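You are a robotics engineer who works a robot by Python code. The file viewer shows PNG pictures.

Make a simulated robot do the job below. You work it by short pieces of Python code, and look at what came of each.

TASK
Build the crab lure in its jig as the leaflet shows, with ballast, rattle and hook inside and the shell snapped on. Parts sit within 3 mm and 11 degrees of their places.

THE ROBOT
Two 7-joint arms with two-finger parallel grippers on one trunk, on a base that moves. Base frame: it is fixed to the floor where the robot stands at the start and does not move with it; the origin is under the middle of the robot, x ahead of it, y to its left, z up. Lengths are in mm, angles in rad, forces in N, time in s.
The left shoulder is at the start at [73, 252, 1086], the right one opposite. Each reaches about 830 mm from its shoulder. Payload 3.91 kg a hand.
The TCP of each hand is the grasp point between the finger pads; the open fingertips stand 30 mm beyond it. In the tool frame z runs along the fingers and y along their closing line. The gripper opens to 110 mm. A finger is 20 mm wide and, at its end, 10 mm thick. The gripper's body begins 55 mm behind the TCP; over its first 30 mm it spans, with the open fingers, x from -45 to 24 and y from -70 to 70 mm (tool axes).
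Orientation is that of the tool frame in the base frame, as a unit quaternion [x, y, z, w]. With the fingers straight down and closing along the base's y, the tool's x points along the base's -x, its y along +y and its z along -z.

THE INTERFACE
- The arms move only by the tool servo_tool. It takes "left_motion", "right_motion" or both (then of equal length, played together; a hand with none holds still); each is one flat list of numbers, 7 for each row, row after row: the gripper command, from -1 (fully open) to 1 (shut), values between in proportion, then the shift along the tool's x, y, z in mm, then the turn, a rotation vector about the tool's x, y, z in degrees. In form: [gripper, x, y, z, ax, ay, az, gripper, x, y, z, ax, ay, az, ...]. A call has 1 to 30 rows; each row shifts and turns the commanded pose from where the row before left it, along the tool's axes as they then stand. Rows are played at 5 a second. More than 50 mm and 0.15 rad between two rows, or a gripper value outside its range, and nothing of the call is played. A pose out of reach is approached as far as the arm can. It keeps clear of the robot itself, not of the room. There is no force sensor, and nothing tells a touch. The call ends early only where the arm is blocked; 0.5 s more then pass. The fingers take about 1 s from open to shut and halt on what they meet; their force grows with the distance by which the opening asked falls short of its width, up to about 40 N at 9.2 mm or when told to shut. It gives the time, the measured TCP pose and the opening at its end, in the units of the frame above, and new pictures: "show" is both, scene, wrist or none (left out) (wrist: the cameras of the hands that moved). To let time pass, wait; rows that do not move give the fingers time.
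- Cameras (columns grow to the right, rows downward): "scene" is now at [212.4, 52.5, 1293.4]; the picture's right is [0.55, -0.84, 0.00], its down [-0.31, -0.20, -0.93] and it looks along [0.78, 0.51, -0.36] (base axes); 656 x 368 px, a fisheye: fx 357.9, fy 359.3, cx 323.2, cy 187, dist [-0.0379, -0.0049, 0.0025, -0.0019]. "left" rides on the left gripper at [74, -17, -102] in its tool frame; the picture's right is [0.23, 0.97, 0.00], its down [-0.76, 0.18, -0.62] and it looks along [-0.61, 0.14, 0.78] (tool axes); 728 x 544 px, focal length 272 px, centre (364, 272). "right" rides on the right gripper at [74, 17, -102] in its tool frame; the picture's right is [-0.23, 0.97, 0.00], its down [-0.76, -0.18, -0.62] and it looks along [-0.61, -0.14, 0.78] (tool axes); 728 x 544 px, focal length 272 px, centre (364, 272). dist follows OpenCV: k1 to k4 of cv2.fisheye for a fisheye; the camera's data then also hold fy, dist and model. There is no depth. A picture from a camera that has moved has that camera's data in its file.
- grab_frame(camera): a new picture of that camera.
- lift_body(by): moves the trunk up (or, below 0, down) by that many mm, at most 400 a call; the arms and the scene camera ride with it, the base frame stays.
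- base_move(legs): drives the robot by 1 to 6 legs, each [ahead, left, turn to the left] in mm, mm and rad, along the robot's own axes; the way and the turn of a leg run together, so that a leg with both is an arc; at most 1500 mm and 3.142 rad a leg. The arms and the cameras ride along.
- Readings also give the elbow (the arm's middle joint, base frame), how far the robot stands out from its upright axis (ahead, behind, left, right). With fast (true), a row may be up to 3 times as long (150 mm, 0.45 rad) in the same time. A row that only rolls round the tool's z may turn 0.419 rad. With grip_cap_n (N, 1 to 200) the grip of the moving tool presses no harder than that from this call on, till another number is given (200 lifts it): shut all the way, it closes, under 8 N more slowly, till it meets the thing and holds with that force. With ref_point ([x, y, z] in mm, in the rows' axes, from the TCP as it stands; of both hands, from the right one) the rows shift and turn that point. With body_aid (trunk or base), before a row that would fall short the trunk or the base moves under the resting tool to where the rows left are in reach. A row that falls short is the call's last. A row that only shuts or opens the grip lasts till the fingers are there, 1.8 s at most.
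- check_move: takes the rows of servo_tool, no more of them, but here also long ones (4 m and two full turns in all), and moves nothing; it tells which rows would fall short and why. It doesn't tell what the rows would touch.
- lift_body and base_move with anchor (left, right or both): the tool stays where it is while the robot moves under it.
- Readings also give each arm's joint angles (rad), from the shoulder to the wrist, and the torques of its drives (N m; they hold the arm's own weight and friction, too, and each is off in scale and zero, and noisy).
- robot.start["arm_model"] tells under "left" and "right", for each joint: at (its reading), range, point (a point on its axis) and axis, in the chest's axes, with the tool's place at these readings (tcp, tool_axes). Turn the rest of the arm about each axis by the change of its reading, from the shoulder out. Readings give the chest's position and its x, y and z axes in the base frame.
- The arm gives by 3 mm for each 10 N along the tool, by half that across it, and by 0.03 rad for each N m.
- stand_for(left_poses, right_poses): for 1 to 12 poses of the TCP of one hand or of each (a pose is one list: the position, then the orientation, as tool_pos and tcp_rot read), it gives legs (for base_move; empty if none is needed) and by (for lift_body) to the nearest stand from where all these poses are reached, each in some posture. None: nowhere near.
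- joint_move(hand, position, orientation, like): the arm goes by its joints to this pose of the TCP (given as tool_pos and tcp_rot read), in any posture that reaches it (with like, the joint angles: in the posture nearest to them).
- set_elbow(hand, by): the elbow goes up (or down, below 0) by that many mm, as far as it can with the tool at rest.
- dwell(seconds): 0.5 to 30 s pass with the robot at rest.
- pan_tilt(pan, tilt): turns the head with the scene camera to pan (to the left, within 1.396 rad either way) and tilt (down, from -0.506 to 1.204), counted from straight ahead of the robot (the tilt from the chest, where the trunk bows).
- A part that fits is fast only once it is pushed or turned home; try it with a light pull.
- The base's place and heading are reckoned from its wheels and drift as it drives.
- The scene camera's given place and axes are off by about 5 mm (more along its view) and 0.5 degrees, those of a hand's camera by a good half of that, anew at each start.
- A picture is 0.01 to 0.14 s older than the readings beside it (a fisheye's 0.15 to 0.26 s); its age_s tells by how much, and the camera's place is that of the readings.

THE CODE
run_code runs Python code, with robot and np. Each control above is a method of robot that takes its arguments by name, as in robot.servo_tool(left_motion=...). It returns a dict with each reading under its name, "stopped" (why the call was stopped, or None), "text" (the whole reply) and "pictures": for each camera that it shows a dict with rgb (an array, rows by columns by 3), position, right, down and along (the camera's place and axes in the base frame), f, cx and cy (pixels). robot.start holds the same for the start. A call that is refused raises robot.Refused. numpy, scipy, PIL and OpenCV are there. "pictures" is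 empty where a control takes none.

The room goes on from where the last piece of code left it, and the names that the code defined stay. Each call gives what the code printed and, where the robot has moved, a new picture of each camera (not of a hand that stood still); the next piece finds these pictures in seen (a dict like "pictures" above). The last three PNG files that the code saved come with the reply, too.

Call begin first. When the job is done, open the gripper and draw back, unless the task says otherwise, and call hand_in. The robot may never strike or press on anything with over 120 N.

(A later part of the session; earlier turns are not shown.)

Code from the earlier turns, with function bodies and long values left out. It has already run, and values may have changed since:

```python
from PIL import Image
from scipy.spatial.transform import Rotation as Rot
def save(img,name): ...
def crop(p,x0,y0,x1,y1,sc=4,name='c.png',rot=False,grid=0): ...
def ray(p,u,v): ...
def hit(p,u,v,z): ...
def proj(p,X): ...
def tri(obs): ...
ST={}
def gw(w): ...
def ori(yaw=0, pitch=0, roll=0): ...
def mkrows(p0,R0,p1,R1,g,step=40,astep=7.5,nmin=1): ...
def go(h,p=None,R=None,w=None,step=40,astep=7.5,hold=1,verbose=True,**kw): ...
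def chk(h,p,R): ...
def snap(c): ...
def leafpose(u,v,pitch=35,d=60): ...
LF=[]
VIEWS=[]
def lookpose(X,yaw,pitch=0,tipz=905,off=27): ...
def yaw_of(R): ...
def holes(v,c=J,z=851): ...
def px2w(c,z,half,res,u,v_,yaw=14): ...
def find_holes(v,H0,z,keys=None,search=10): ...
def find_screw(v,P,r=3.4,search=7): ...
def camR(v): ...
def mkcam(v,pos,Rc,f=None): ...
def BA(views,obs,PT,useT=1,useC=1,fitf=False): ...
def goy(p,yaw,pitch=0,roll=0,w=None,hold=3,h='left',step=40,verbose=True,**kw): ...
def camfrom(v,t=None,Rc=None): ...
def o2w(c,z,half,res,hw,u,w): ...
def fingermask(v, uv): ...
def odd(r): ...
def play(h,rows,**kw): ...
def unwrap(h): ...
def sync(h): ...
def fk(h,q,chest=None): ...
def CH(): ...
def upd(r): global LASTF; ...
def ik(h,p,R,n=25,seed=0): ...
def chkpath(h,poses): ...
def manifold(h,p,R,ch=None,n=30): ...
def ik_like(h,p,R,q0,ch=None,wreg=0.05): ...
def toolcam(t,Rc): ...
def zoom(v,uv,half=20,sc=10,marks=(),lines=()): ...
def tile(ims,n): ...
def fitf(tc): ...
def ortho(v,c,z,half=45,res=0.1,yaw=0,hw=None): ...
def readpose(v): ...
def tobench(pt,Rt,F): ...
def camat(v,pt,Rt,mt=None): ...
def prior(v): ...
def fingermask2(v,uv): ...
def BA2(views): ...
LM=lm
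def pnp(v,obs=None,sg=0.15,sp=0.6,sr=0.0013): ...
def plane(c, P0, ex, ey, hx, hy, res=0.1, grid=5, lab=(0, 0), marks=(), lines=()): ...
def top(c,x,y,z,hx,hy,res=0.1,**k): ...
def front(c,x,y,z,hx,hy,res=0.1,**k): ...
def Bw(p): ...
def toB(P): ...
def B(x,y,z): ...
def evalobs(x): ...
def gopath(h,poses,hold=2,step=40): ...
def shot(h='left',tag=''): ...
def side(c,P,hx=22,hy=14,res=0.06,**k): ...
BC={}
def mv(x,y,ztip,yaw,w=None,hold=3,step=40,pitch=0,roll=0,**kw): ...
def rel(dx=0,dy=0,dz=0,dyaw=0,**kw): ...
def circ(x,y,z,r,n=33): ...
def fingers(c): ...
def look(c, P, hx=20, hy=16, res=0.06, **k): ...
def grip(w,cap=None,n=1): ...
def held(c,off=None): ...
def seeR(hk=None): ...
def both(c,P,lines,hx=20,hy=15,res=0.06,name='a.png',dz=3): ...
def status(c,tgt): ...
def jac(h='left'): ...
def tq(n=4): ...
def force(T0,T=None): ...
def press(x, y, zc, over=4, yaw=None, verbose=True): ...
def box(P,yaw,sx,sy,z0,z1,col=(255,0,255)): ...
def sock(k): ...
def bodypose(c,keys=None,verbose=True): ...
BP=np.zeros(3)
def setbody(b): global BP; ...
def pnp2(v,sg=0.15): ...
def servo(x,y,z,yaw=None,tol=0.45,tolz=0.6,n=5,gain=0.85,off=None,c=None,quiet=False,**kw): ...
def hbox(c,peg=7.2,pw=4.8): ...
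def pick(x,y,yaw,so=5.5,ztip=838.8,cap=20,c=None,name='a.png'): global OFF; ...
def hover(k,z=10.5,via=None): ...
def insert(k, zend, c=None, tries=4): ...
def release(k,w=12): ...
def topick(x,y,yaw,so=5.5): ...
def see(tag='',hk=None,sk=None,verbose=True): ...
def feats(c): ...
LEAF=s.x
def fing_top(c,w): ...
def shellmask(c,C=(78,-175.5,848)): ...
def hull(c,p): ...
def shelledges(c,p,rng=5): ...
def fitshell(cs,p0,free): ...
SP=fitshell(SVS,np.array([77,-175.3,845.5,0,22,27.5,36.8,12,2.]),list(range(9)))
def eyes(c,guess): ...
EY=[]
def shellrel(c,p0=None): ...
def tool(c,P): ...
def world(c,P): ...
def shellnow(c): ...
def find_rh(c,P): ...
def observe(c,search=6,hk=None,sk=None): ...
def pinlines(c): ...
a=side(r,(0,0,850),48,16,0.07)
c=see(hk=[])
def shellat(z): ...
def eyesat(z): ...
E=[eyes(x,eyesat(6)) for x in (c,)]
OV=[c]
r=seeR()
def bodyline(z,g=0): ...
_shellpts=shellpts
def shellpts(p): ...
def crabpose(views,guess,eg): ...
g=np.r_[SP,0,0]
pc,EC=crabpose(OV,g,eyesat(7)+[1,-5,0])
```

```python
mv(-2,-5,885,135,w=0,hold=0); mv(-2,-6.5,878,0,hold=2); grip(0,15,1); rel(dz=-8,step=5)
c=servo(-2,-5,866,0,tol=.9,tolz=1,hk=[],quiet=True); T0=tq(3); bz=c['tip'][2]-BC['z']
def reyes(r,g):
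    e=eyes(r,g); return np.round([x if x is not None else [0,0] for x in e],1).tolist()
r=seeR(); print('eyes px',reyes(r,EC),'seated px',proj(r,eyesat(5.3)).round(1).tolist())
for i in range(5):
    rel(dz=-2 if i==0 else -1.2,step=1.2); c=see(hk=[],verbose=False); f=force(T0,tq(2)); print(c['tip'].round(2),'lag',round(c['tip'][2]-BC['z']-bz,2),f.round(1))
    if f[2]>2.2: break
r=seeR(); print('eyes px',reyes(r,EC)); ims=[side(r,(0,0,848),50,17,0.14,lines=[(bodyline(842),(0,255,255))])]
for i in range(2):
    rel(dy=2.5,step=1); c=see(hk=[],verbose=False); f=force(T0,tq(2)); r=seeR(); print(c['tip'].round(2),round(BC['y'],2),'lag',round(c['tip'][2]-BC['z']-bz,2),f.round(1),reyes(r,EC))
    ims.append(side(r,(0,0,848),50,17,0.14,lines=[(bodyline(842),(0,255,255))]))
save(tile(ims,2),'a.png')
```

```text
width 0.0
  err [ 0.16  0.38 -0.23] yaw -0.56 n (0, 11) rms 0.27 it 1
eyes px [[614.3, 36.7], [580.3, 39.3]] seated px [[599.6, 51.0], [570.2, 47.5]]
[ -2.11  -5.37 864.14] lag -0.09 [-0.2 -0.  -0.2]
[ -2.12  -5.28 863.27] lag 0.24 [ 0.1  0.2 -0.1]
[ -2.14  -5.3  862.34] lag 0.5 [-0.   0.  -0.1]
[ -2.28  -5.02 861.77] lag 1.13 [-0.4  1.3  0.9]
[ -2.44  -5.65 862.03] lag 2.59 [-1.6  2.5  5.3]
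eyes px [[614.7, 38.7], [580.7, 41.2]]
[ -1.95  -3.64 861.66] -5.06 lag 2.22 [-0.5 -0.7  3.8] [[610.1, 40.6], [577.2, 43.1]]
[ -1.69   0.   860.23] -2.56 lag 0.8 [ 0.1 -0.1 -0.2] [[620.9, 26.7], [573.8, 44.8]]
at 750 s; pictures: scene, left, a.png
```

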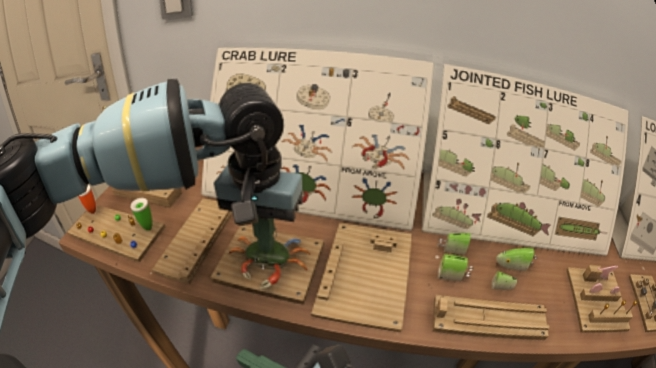

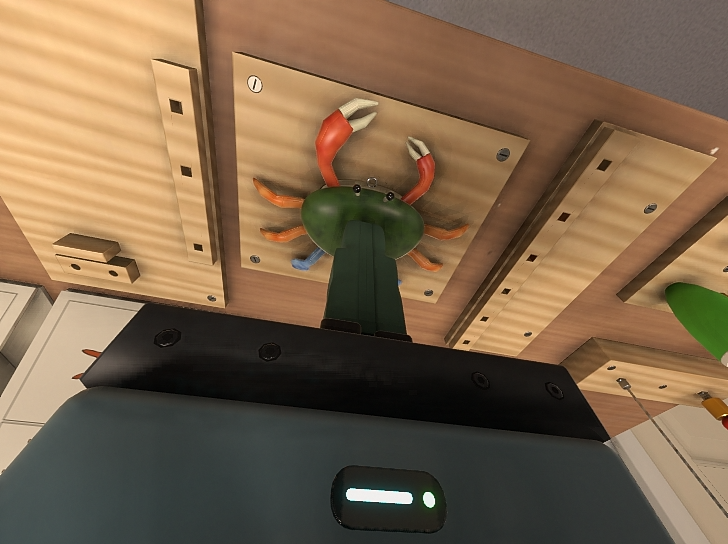

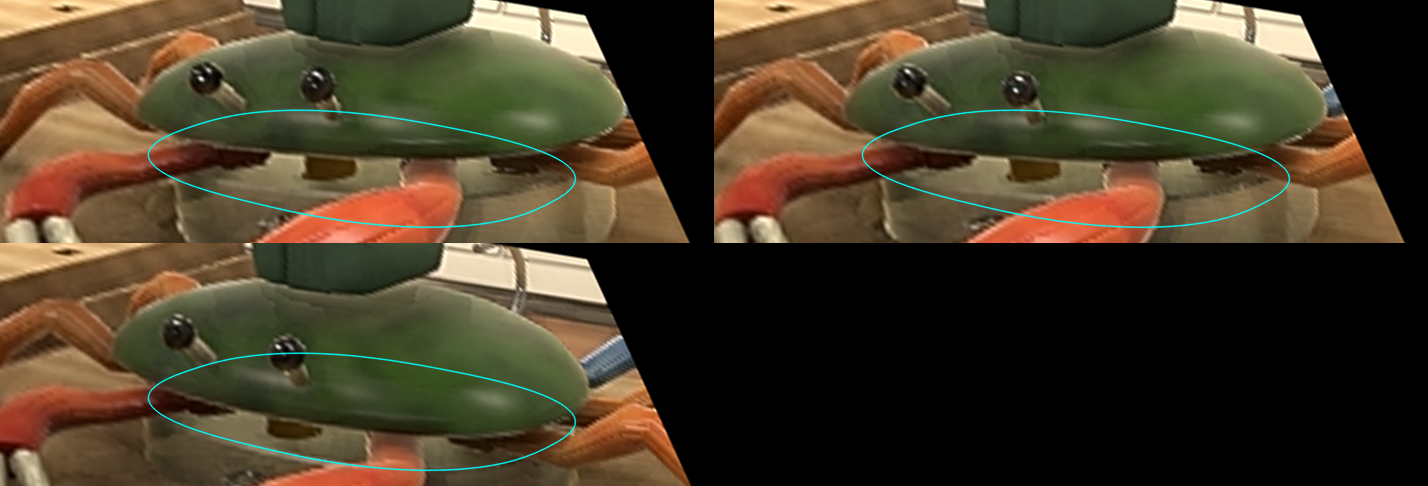

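```python
rel(dz=6,step=3,hold=0); mv(8,-2,885,0,w=100,hold=4); V2=[see(hk=[])]
mv(0,-2,882,180,hold=4); V2.append(see(hk=[])); r=seeR()
g=np.r_[shellat(6.5),0,0]
pc,EC=crabpose(V2+[r],g,eyesat(6.5)); print('eyes if seated',eyesat(5.3).round(1))
save(side(r,(0,0,844),50,24,0.07,lines=[bodyline(834),(bodyline(842),(0,255,255))]),'b.png')
save(tile([look(x,(0,0,842),70,60,0.2) for x in V2],2),'a.png')
```

```text
tip [  9.54  -1.27 884.74] yaw 0.31 tilt [-0.06 -0.3 ] cmd [  8  -2 885] n (0, 10) rms 0.17 w 99.6 body [-0.38  0.39 -0.56]
 tip [  0.99  -0.32 881.75] yaw 180.36 tilt [ 0.08 -0.18] cmd [  0  -2 882] n (0, 11) rms 0.29 w 99.6 body [-0.38  0.39 -0.56]
[ -6.06   0.32 848.11   0.9   18.88  30.71  36.35  11.47   0.56  -0.02  -2.01] n 85 med 0.27
[ -6.13   0.31 847.98   1.12  18.88  30.71  36.35  11.47   0.56  -0.17  -2.11] n 82 med 0.2
eye [-26.69  -8.64 857.  ] 0.3
eye [-27.16   8.79 856.94] 0.1
eyes if seated [[-27.2  -8.5 856.2]
 [-27.1   9.2 856.3]]
at 757 s; pictures: scene, left, b.png, a.png
```

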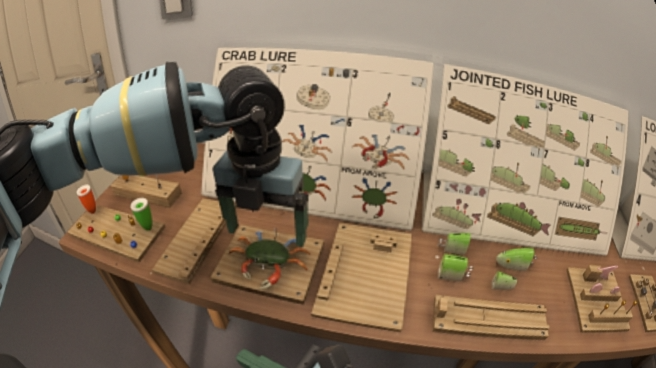

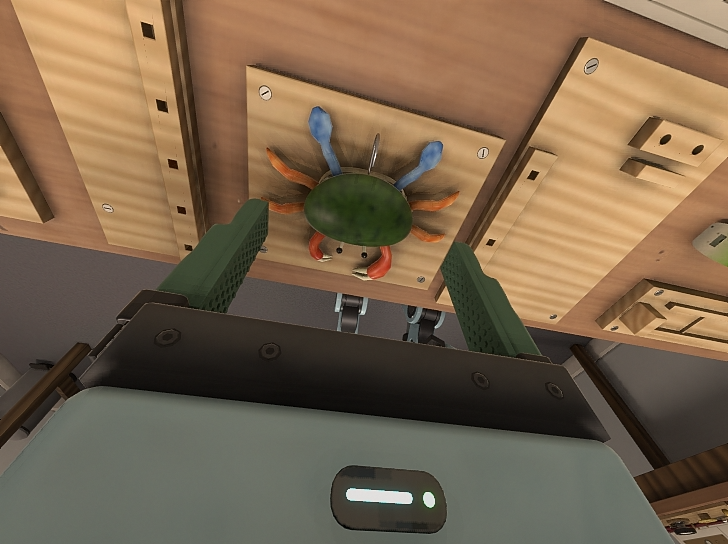

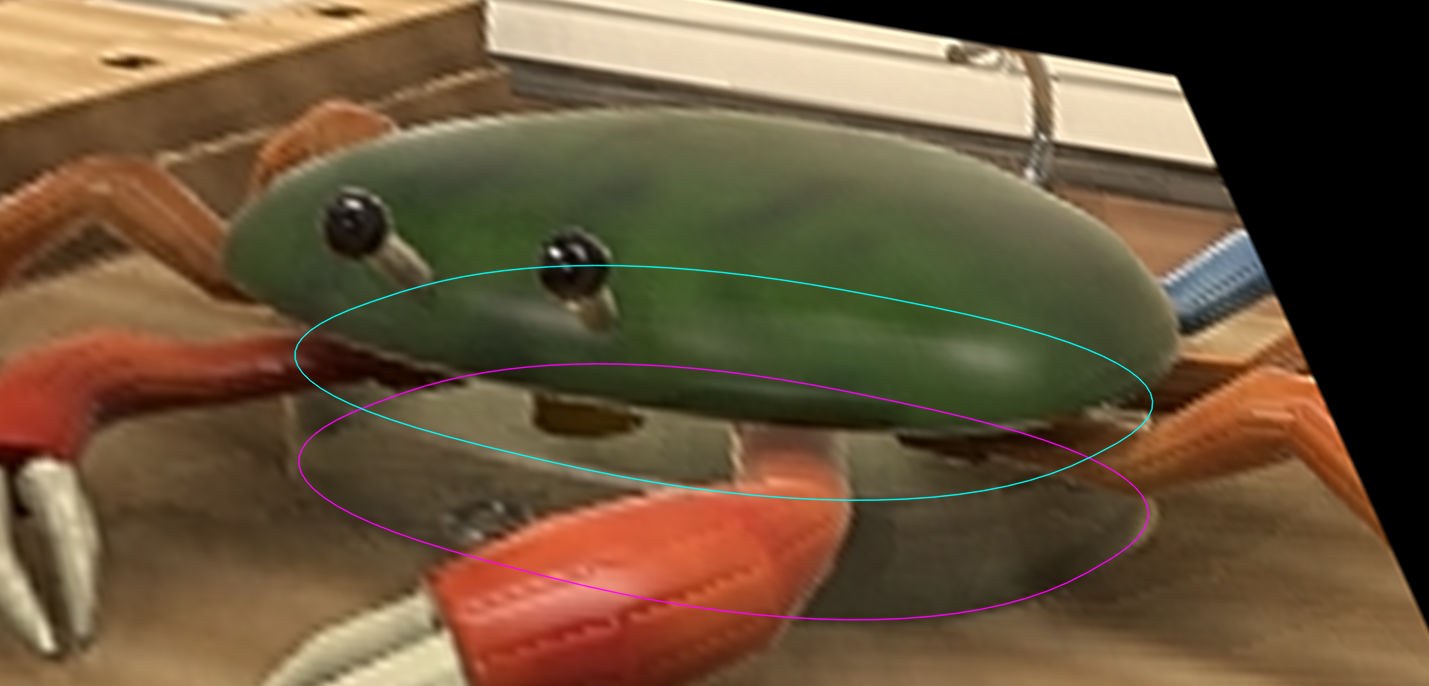

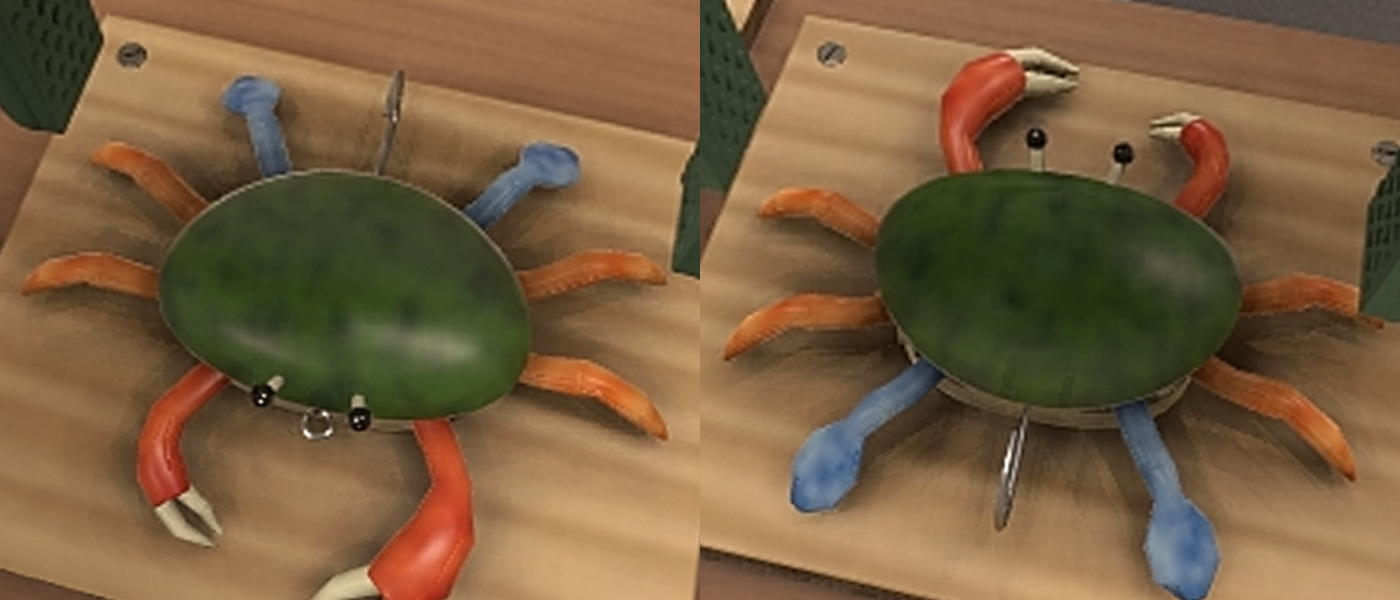

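```python
mv(1,-1.5,882,0,w=0,hold=2); grip(0,15,1); rel(dz=-14,step=6)
c=servo(1.5,0.2,862.5,0,tol=.8,tolz=1,hk=[],quiet=True); T0=tq(3); bz=c['tip'][2]-BC['z']
for i in range(11):
    rel(dz=-3 if i==0 else -1.5,step=1.5); c=see(hk=[],verbose=False); f=force(T0,tq(2)); r=seeR()
    print(c['tip'].round(2),'lag',round(c['tip'][2]-BC['z']-bz,2),f.round(1),reyes(r,EC))
    if f[2]>27: break
save(side(r,(0,0,846),50,22,0.07,lines=[(bodyline(842),(0,255,255))]),'b.png')
```

```text
width 0.0
  err [0.02 0.12 0.85] yaw -0.24 n (0, 11) rms 0.24 it 4
[  1.52   0.21 859.22] lag 0.57 [ 0.3  0.3 -0.1] [[601.4, 48.2], [571.2, 46.2]]
[  0.65  -0.2  858.62] lag 1.47 [0.5 0.1 1.3] [[602.9, 46.2], [571.0, 46.2]]
[  1.15  -0.21 858.45] lag 2.8 [-0.9  0.2  4.6] [[601.9, 49.1], [572.3, 45.9]]
[  1.49  -0.27 858.36] lag 4.2 [-2.3  0.7  8.4] [[603.1, 48.3], [572.9, 45.9]]
[  1.36  -0.41 858.3 ] lag 5.65 [-1.   1.6 12. ] [[602.7, 49.9], [572.8, 47.0]]
[  1.33  -0.59 858.24] lag 7.09 [-1.2  1.6 13.6] [[603.5, 49.5], [573.6, 46.8]]
[  1.3   -0.75 858.2 ] lag 8.54 [-1.6  2.1 15.9] [[603.9, 49.5], [573.6, 47.1]]
[  1.27  -0.84 858.14] lag 9.99 [-1.8  2.9 19.1] [[603.8, 49.9], [573.9, 47.2]]
[  1.23  -0.94 858.1 ] lag 11.45 [-2.5  3.3 21.2] [[603.1, 47.5], [573.9, 47.5]]
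[  1.18  -0.96 858.13] lag 12.97 [-2.7  3.7 23.5] [[603.8, 50.4], [573.6, 48.7]]
[  1.06  -0.95 858.08] lag 14.43 [-1.2  4.8 27. ] [[603.7, 51.3], [573.7, 48.3]]
at 785 s; pictures: scene, left, b.png
```

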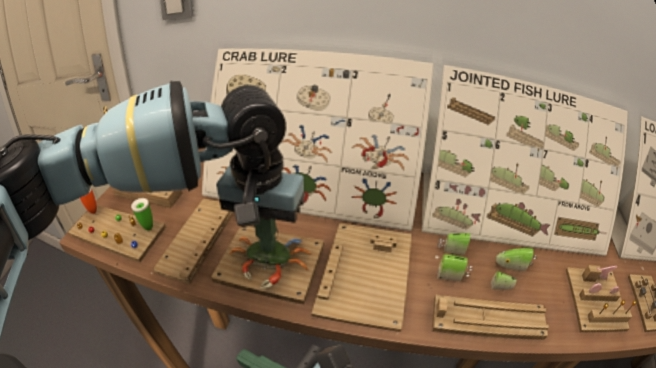

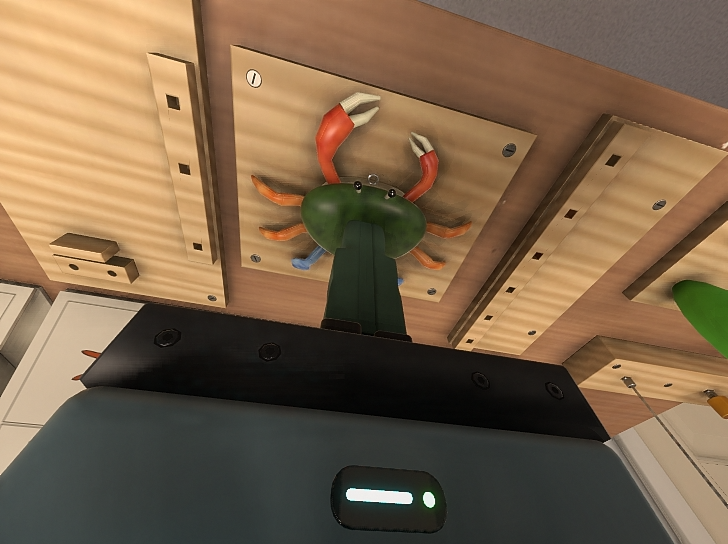

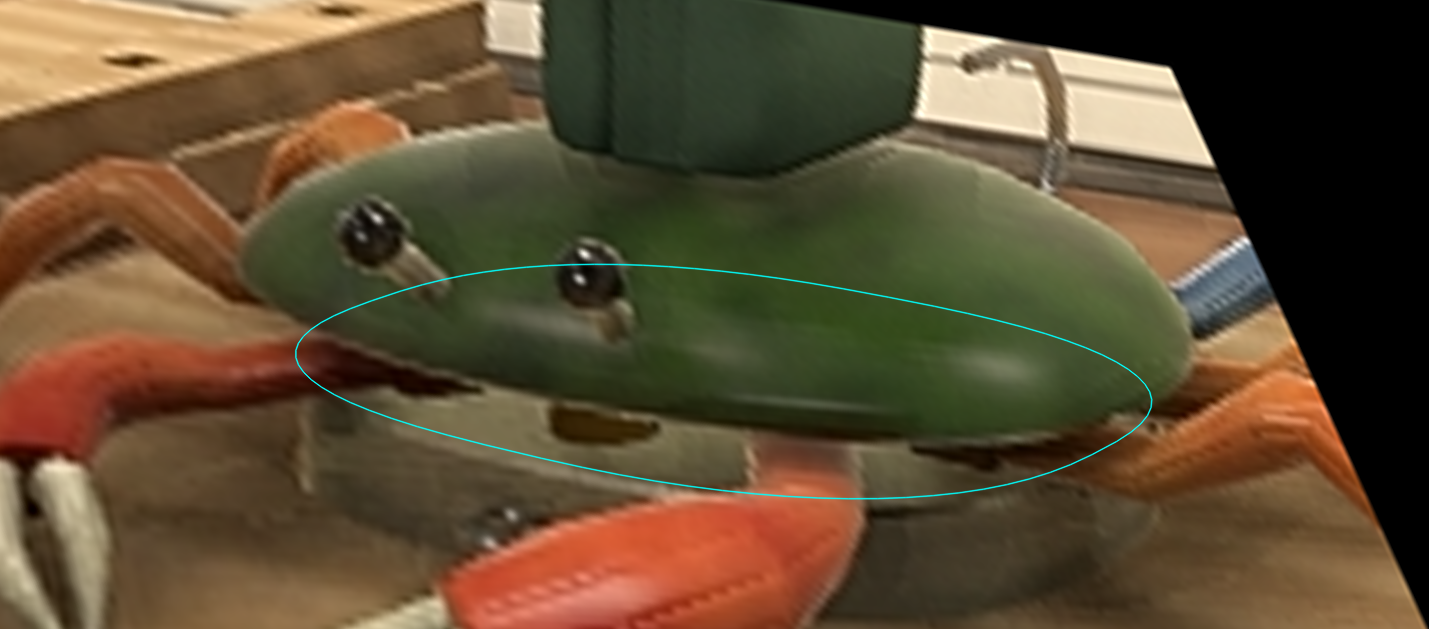

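```python
import inspect
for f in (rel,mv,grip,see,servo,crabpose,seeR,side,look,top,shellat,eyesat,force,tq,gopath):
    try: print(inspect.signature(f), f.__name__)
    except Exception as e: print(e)
print(BC)
r=seeR(); save(r['rgb'],'r0') if True else None
```

```text
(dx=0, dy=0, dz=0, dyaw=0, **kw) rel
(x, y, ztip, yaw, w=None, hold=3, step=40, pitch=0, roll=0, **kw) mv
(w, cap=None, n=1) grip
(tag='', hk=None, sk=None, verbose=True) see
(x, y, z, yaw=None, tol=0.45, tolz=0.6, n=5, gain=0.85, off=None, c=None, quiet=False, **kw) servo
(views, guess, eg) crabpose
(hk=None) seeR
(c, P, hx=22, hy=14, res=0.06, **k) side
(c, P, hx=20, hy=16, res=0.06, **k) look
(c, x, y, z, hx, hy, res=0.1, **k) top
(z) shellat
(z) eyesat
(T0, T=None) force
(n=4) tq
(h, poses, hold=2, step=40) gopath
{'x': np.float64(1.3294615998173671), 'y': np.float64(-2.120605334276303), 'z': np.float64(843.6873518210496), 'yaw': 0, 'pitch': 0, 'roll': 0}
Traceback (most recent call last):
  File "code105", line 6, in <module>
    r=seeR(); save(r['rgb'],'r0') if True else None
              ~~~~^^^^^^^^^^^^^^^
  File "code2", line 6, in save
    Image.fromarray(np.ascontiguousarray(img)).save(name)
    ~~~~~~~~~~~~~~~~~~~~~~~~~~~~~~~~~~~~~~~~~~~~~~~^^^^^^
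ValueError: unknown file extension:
at 785 s; pictures: none, as the robot has not moved
```

```python
save(r['rgb'],'r0.png')
```

```text
at 785 s; pictures: r0.png
```

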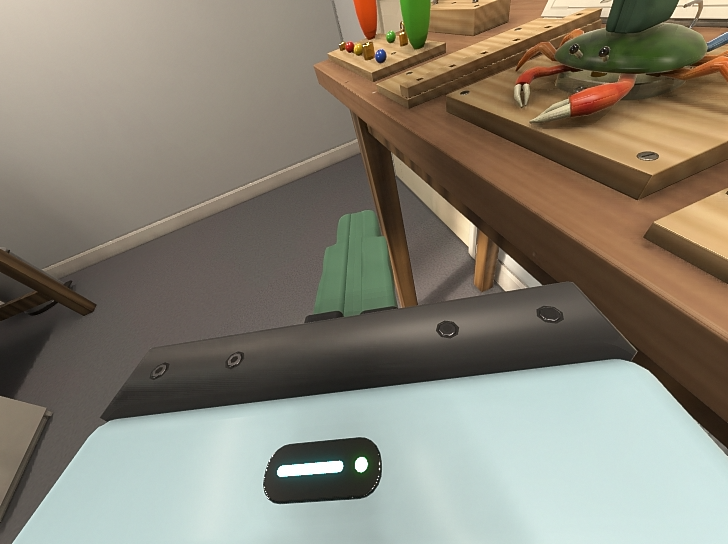

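```python
rp=r
save(side(rp,[-8,0,848],hx=50,hy=25,res=0.1),'a.png')
Tp=tq(3); print(force(T0,Tp))
rel(dz=7,step=2); print(force(T0,tq(2))); c=see('u1')
rel(dz=7,step=2); print(force(T0,tq(2))); c=see('u2')
rel(dz=6,step=3); c=see('u3')
r1=seeR()
save(side(r1,[-8,0,848],hx=50,hy=25,res=0.1),'b.png')
```

```text
[-1.11288597  4.69003288 27.24011095]
[-1.0581257   2.14727022 13.32377614]
u1 tip [  1.13  -0.93 858.27] yaw 0.24 tilt [ 0.12 -0.07] cmd [  1.33  -2.12 850.69] n (0, 11) rms 0.16 w 0.0 body [-0.38  0.39 -0.56]
[0.00463976 0.31646011 0.25146837]
u2 tip [  1.06  -0.8  858.65] yaw 0.25 tilt [-0.07 -0.08] cmd [  1.33  -2.12 857.69] n (0, 11) rms 0.17 w 0.0 body [-0.38  0.39 -0.56]
u3 tip [  1.22  -0.72 865.32] yaw 0.24 tilt [-0.   -0.09] cmd [  1.33  -2.12 863.69] n (0, 11) rms 0.19 w 0.0 body [-0.38  0.39 -0.56]
at 791 s; pictures: scene, left, a.png, b.png
```

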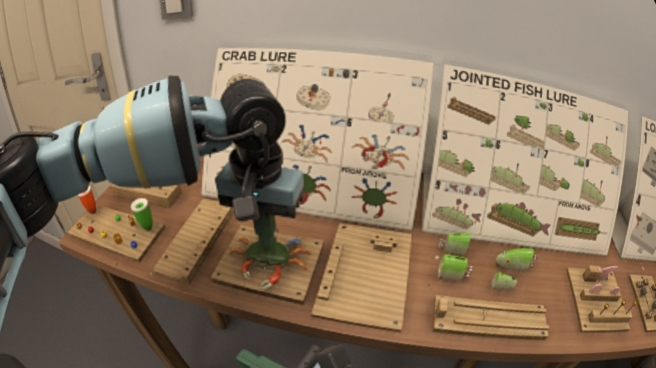

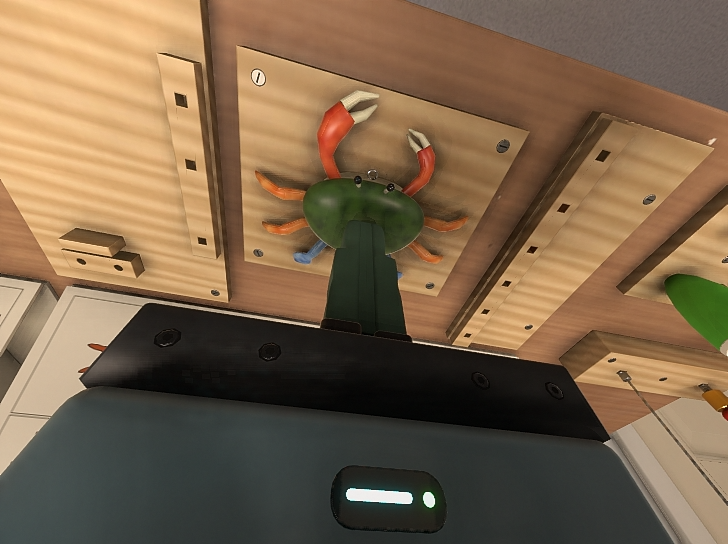

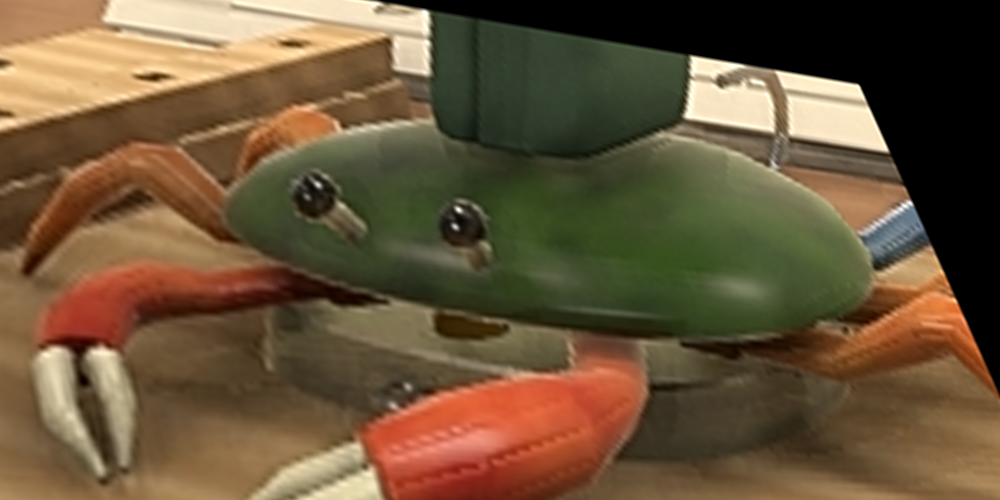

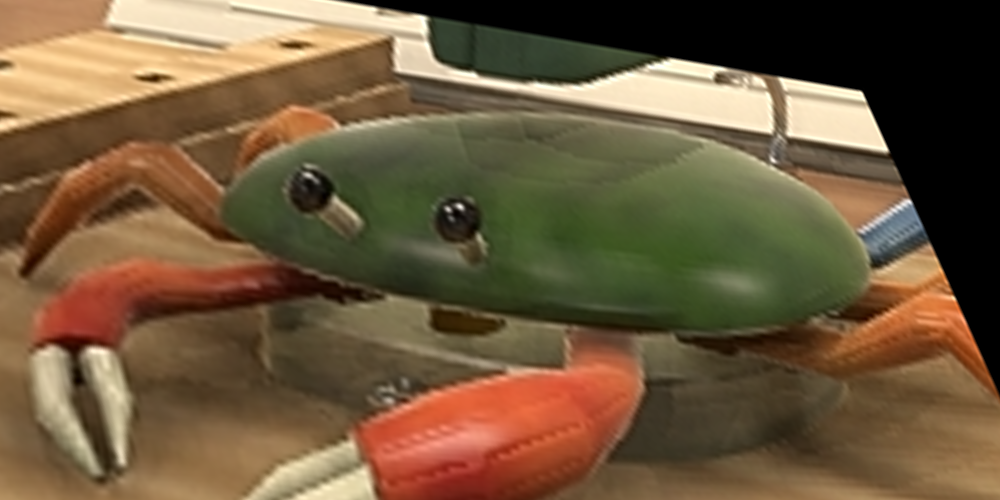

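```python
import os,glob
print(sorted([(os.path.getmtime(f),f) for f in glob.glob('*.png')])[:80])
rel(dz=20,step=6); c=see('u4'); r1=seeR()
p,E=crabpose([c,r1],np.r_[shellat(6),0,0],eyesat(6)); print(p.round(2))
print(LM.keys()); print(SP)
print([v.get('tag') for v in VIEWS][:60])
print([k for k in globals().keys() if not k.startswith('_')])
```

```text
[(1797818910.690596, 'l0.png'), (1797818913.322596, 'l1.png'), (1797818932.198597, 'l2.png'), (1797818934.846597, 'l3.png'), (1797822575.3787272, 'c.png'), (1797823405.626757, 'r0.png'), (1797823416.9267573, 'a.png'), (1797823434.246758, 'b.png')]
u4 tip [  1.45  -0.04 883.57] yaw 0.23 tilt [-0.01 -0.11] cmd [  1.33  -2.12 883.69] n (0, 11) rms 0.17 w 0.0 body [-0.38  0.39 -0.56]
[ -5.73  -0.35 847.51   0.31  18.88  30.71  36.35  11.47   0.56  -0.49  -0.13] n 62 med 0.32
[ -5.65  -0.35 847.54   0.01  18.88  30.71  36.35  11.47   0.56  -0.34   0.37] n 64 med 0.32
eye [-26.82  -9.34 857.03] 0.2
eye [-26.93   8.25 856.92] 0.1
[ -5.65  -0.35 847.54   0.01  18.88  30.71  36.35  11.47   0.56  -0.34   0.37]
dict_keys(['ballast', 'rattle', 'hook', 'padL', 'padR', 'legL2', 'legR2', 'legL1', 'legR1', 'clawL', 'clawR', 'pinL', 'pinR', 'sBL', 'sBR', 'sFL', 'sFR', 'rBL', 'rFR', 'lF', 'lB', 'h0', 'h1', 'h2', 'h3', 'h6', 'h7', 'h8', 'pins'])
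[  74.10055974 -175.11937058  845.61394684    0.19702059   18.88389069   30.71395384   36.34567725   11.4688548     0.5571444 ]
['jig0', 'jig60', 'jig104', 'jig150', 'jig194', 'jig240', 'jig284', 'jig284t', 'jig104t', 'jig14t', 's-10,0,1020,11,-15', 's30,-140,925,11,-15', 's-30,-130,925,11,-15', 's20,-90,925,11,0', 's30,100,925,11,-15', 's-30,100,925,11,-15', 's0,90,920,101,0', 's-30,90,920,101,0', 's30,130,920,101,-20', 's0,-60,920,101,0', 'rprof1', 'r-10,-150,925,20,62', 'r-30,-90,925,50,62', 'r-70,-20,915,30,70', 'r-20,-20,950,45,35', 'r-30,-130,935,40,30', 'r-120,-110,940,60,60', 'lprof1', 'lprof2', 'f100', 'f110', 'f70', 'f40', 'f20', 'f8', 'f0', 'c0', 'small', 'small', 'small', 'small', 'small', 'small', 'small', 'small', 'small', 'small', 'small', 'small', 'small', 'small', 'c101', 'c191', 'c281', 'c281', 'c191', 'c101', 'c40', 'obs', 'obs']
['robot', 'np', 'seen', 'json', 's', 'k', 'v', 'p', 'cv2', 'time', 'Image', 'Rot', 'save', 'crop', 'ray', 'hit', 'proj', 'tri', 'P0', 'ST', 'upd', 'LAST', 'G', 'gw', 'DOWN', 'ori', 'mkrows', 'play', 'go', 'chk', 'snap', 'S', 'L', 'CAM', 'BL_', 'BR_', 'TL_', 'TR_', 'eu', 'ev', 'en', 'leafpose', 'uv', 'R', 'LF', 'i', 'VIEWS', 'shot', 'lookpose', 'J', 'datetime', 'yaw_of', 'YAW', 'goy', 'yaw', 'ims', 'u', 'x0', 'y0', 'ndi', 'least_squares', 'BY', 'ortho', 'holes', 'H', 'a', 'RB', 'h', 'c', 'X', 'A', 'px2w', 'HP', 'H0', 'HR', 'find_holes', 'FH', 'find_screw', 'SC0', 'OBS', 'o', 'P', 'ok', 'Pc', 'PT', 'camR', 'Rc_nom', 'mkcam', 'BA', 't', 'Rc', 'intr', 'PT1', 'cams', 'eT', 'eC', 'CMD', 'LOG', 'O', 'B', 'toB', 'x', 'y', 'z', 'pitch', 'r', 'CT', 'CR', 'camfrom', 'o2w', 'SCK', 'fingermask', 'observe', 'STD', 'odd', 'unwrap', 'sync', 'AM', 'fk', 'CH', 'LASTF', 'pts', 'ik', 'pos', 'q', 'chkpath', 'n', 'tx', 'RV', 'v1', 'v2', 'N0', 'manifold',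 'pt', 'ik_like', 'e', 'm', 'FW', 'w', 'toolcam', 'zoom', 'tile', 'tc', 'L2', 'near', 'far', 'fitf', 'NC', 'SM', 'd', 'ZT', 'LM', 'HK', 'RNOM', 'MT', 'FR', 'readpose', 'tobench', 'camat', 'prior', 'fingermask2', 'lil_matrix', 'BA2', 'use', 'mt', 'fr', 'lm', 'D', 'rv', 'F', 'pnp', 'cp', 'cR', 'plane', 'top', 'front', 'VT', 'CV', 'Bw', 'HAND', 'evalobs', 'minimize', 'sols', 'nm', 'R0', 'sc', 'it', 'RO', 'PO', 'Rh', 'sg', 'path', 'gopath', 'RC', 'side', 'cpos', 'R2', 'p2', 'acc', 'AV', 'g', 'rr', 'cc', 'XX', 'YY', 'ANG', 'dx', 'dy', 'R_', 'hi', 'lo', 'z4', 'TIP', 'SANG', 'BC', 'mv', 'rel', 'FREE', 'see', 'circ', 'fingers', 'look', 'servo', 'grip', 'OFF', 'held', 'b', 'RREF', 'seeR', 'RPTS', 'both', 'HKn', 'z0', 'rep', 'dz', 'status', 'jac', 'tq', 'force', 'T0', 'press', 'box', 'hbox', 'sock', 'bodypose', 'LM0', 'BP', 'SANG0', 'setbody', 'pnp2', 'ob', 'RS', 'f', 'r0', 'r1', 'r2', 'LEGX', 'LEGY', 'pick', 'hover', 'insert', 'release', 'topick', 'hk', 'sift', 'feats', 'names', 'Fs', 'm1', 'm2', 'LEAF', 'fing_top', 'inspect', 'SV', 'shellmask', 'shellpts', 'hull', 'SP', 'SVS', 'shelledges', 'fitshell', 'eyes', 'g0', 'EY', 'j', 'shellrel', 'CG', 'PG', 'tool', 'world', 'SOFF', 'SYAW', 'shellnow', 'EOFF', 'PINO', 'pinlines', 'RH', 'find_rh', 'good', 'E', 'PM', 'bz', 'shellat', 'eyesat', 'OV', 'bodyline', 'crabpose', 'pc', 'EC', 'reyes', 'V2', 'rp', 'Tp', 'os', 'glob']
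at 793 s; pictures: scene, left
```

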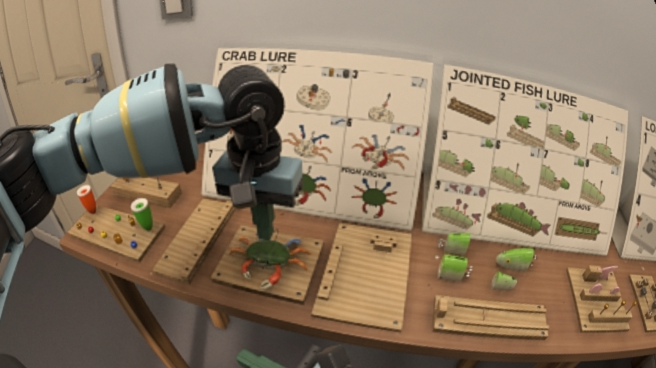

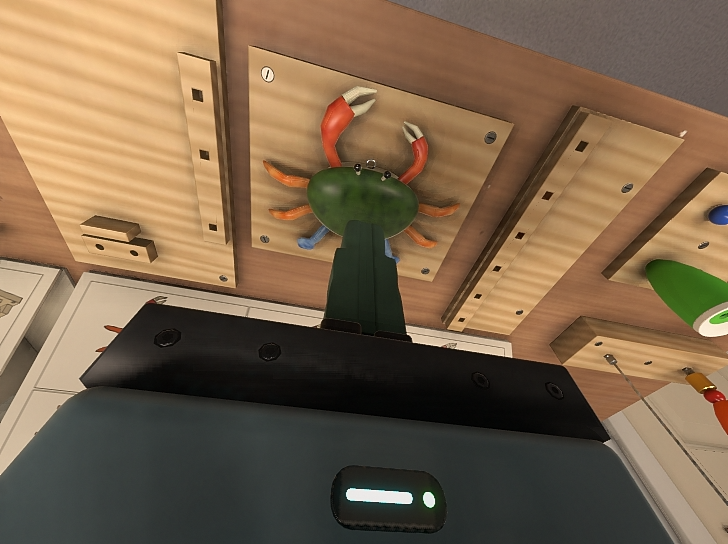

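View /tmp/l0.png

```text
The path /tmp/l0.png does not exist. Please provide a valid path.
```

```python
print(os.getcwd()); print(type(LF), (LF.keys() if hasattr(LF,'keys') else len(LF)))
print(type(LEAF)); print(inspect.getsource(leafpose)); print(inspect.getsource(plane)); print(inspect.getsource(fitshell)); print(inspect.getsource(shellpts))
for n in ['l0','l1','l2','l3']:
    im=Image.open(n+'.png'); print(im.size)
Image.open('l1.png').save('a.png'); Image.open('l2.png').save('b.png'); Image.open('l3.png').save('c.png')
```

```text
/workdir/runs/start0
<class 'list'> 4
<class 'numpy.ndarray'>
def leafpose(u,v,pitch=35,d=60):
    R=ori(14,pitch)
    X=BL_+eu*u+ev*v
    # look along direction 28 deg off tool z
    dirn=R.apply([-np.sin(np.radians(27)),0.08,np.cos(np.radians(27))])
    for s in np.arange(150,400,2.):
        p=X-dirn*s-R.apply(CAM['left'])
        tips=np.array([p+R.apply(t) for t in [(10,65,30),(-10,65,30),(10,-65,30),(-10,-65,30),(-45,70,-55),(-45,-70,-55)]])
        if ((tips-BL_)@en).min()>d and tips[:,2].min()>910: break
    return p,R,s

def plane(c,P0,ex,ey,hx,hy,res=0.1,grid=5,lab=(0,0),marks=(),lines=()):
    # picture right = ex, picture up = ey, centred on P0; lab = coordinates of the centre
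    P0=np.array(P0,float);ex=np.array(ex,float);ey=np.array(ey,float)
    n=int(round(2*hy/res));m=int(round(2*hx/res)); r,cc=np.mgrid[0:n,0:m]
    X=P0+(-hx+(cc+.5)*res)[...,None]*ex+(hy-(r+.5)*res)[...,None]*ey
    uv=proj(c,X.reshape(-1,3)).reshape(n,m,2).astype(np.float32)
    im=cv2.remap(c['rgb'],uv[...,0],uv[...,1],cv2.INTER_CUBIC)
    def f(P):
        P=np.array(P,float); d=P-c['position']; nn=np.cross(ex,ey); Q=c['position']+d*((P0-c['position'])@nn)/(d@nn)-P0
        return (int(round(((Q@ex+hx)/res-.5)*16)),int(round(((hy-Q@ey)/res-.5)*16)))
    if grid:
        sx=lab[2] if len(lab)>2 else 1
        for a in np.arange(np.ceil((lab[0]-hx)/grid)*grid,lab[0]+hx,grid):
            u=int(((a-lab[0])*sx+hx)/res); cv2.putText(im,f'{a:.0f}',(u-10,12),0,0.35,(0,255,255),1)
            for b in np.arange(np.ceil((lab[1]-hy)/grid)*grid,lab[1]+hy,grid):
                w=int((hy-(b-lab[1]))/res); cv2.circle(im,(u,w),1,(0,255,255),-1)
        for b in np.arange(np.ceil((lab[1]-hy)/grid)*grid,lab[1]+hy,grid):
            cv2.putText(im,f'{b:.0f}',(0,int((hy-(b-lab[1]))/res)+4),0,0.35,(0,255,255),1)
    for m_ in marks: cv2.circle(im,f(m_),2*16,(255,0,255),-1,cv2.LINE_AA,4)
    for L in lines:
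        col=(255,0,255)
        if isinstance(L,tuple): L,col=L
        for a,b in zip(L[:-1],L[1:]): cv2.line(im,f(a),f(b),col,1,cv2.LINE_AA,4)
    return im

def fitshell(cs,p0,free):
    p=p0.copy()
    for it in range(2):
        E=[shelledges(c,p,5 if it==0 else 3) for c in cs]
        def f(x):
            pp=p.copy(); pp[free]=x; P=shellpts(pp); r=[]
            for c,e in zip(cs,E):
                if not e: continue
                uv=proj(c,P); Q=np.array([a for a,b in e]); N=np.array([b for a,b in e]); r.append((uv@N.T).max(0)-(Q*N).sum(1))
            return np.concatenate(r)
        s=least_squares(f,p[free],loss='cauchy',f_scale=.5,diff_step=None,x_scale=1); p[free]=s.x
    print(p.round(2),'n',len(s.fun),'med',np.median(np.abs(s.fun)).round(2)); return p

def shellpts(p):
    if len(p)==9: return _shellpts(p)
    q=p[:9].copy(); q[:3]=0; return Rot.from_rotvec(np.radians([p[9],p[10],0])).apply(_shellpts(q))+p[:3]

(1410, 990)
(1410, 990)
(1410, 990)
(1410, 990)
at 793 s; pictures: a.png, b.png, c.png
```

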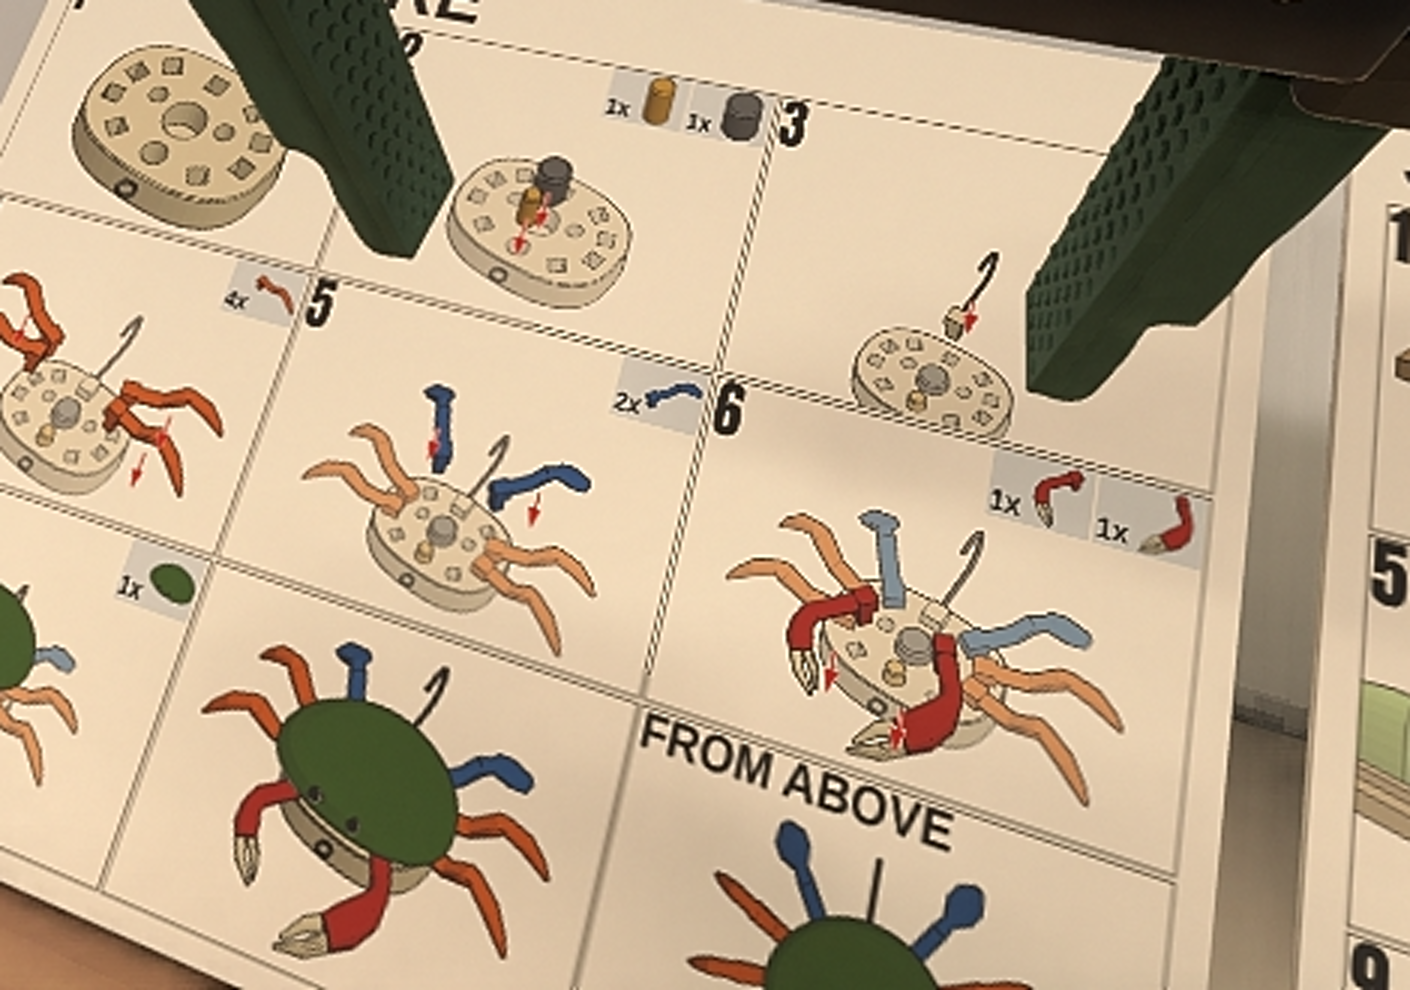

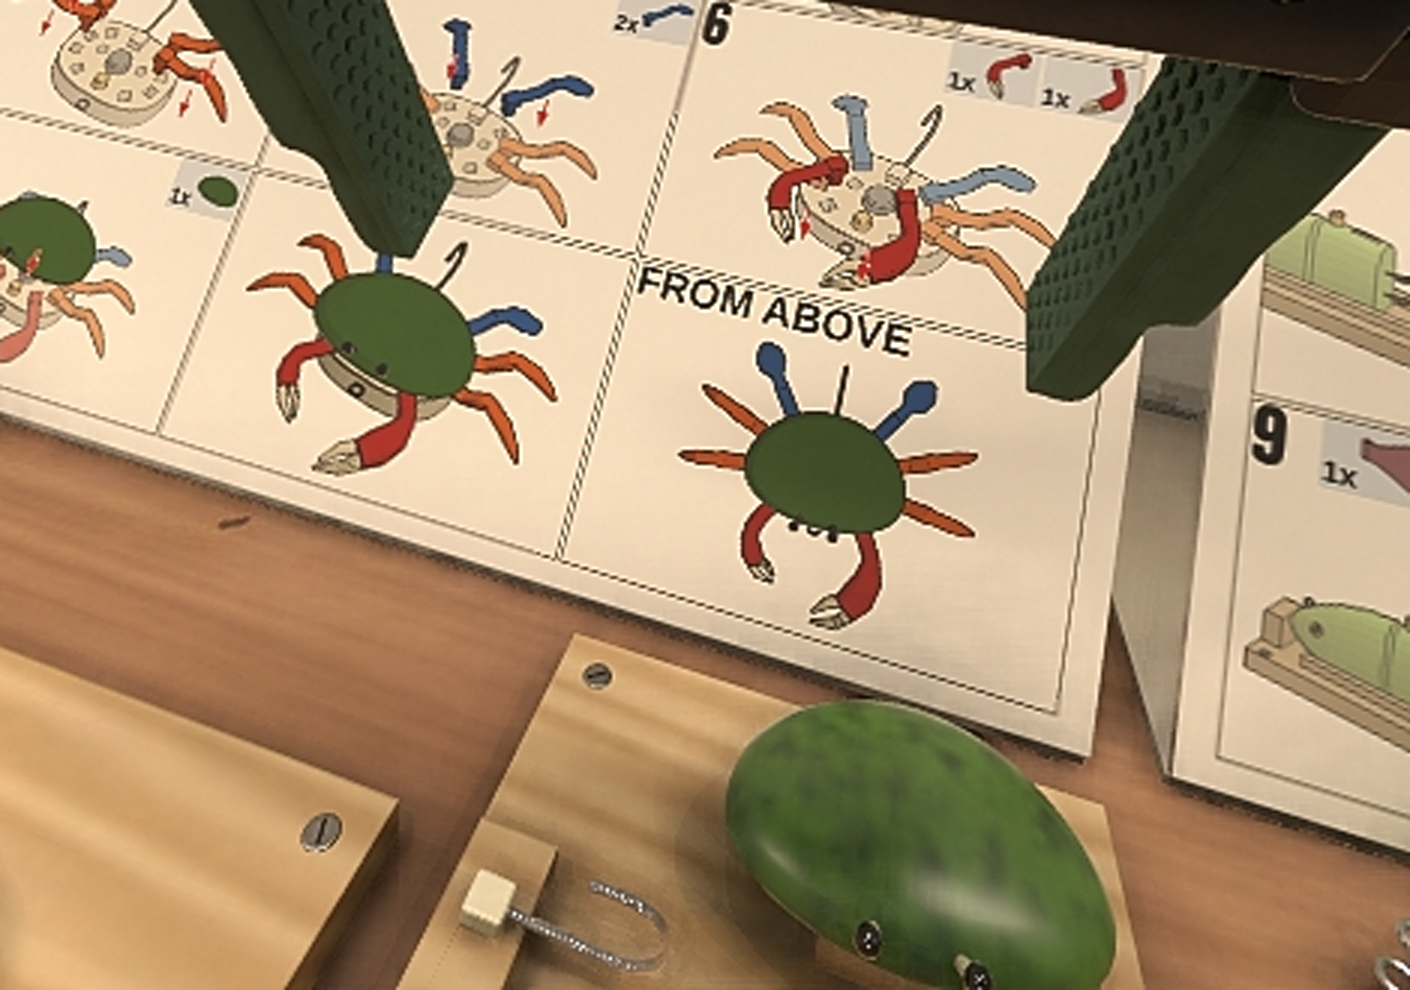

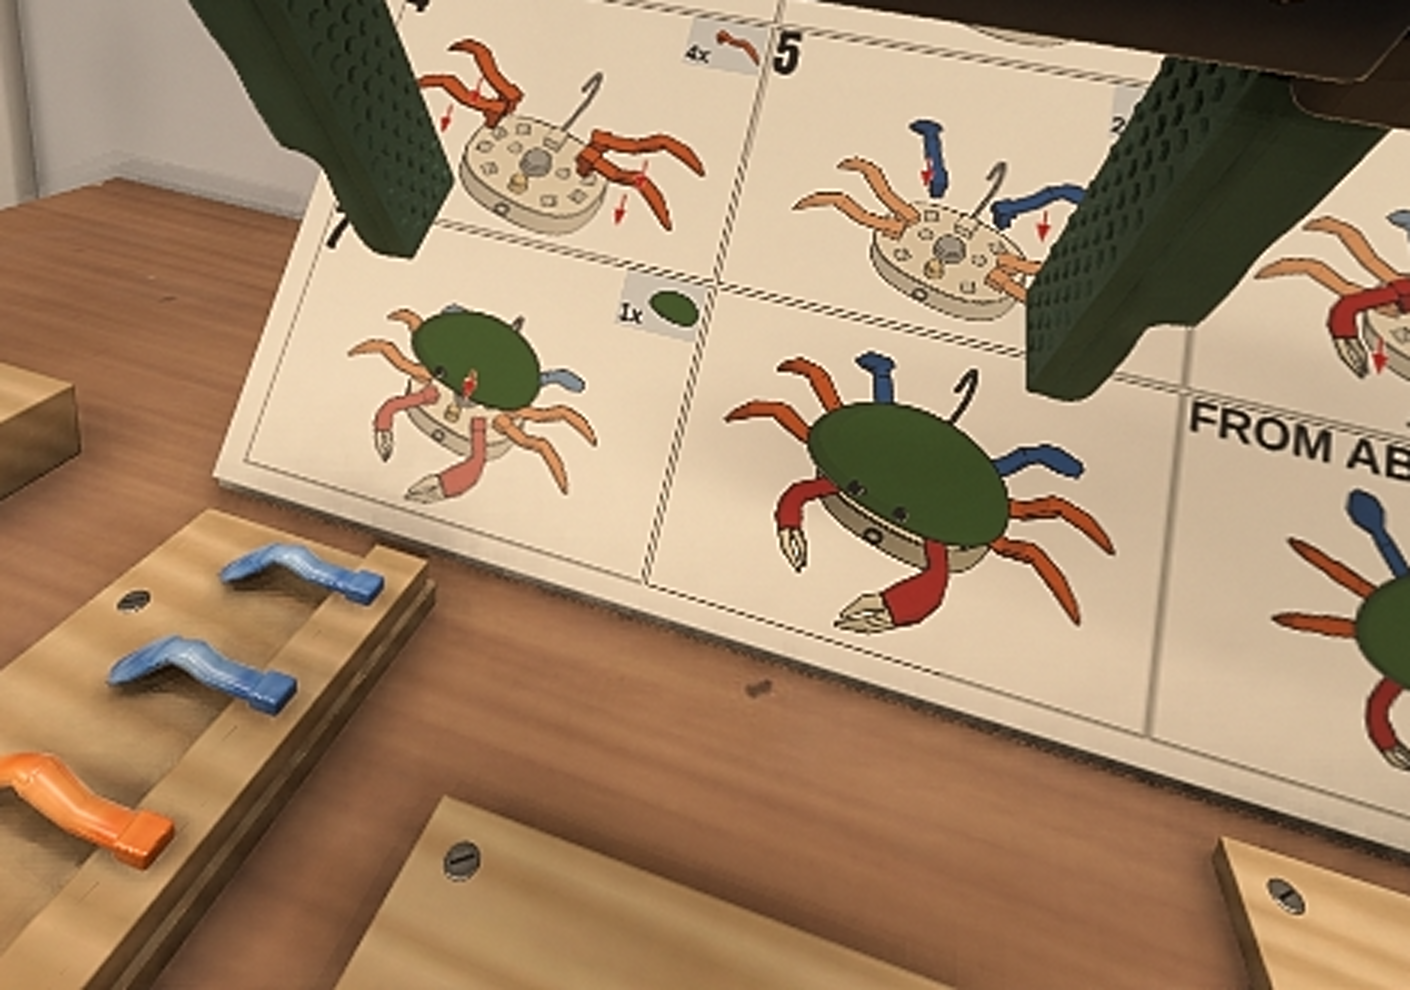

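```python
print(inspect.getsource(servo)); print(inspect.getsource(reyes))
EC=E.copy(); ye=E[:,1].mean(); print(ye, toB(ST['right']['p']), r1['position'])
mv(-33,ye-2,880,0,w=30,step=15)
c=servo(-33,ye,866,0,hk=[],quiet=True)
r1=seeR()
save(tile([top(c,-20,0,857,35,35,0.1), side(r1,[-20,0,852],hx=35,hy=35,res=0.1)]),'a.png')
print(c['tip'],ST['left']['w'])
```

```text
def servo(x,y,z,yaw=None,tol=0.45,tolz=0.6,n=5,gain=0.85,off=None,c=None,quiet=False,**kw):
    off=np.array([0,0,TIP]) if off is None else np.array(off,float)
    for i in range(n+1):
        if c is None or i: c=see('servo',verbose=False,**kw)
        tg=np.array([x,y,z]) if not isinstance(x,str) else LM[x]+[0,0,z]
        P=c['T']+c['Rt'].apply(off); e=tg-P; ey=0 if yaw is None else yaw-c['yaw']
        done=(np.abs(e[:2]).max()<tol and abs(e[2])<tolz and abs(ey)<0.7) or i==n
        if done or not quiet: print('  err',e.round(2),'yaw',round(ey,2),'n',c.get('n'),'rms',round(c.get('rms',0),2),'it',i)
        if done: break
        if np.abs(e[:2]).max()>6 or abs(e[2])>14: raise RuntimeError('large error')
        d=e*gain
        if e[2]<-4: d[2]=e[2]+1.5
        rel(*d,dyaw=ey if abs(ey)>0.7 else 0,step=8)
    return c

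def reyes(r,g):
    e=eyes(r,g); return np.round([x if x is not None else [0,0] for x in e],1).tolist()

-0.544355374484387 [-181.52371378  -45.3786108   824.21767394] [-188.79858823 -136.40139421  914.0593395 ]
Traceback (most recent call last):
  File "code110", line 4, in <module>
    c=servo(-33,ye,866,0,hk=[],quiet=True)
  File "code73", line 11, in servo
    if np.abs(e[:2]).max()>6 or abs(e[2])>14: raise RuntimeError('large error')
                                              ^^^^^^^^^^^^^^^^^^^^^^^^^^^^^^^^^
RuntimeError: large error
at 794 s; pictures: scene, left
```

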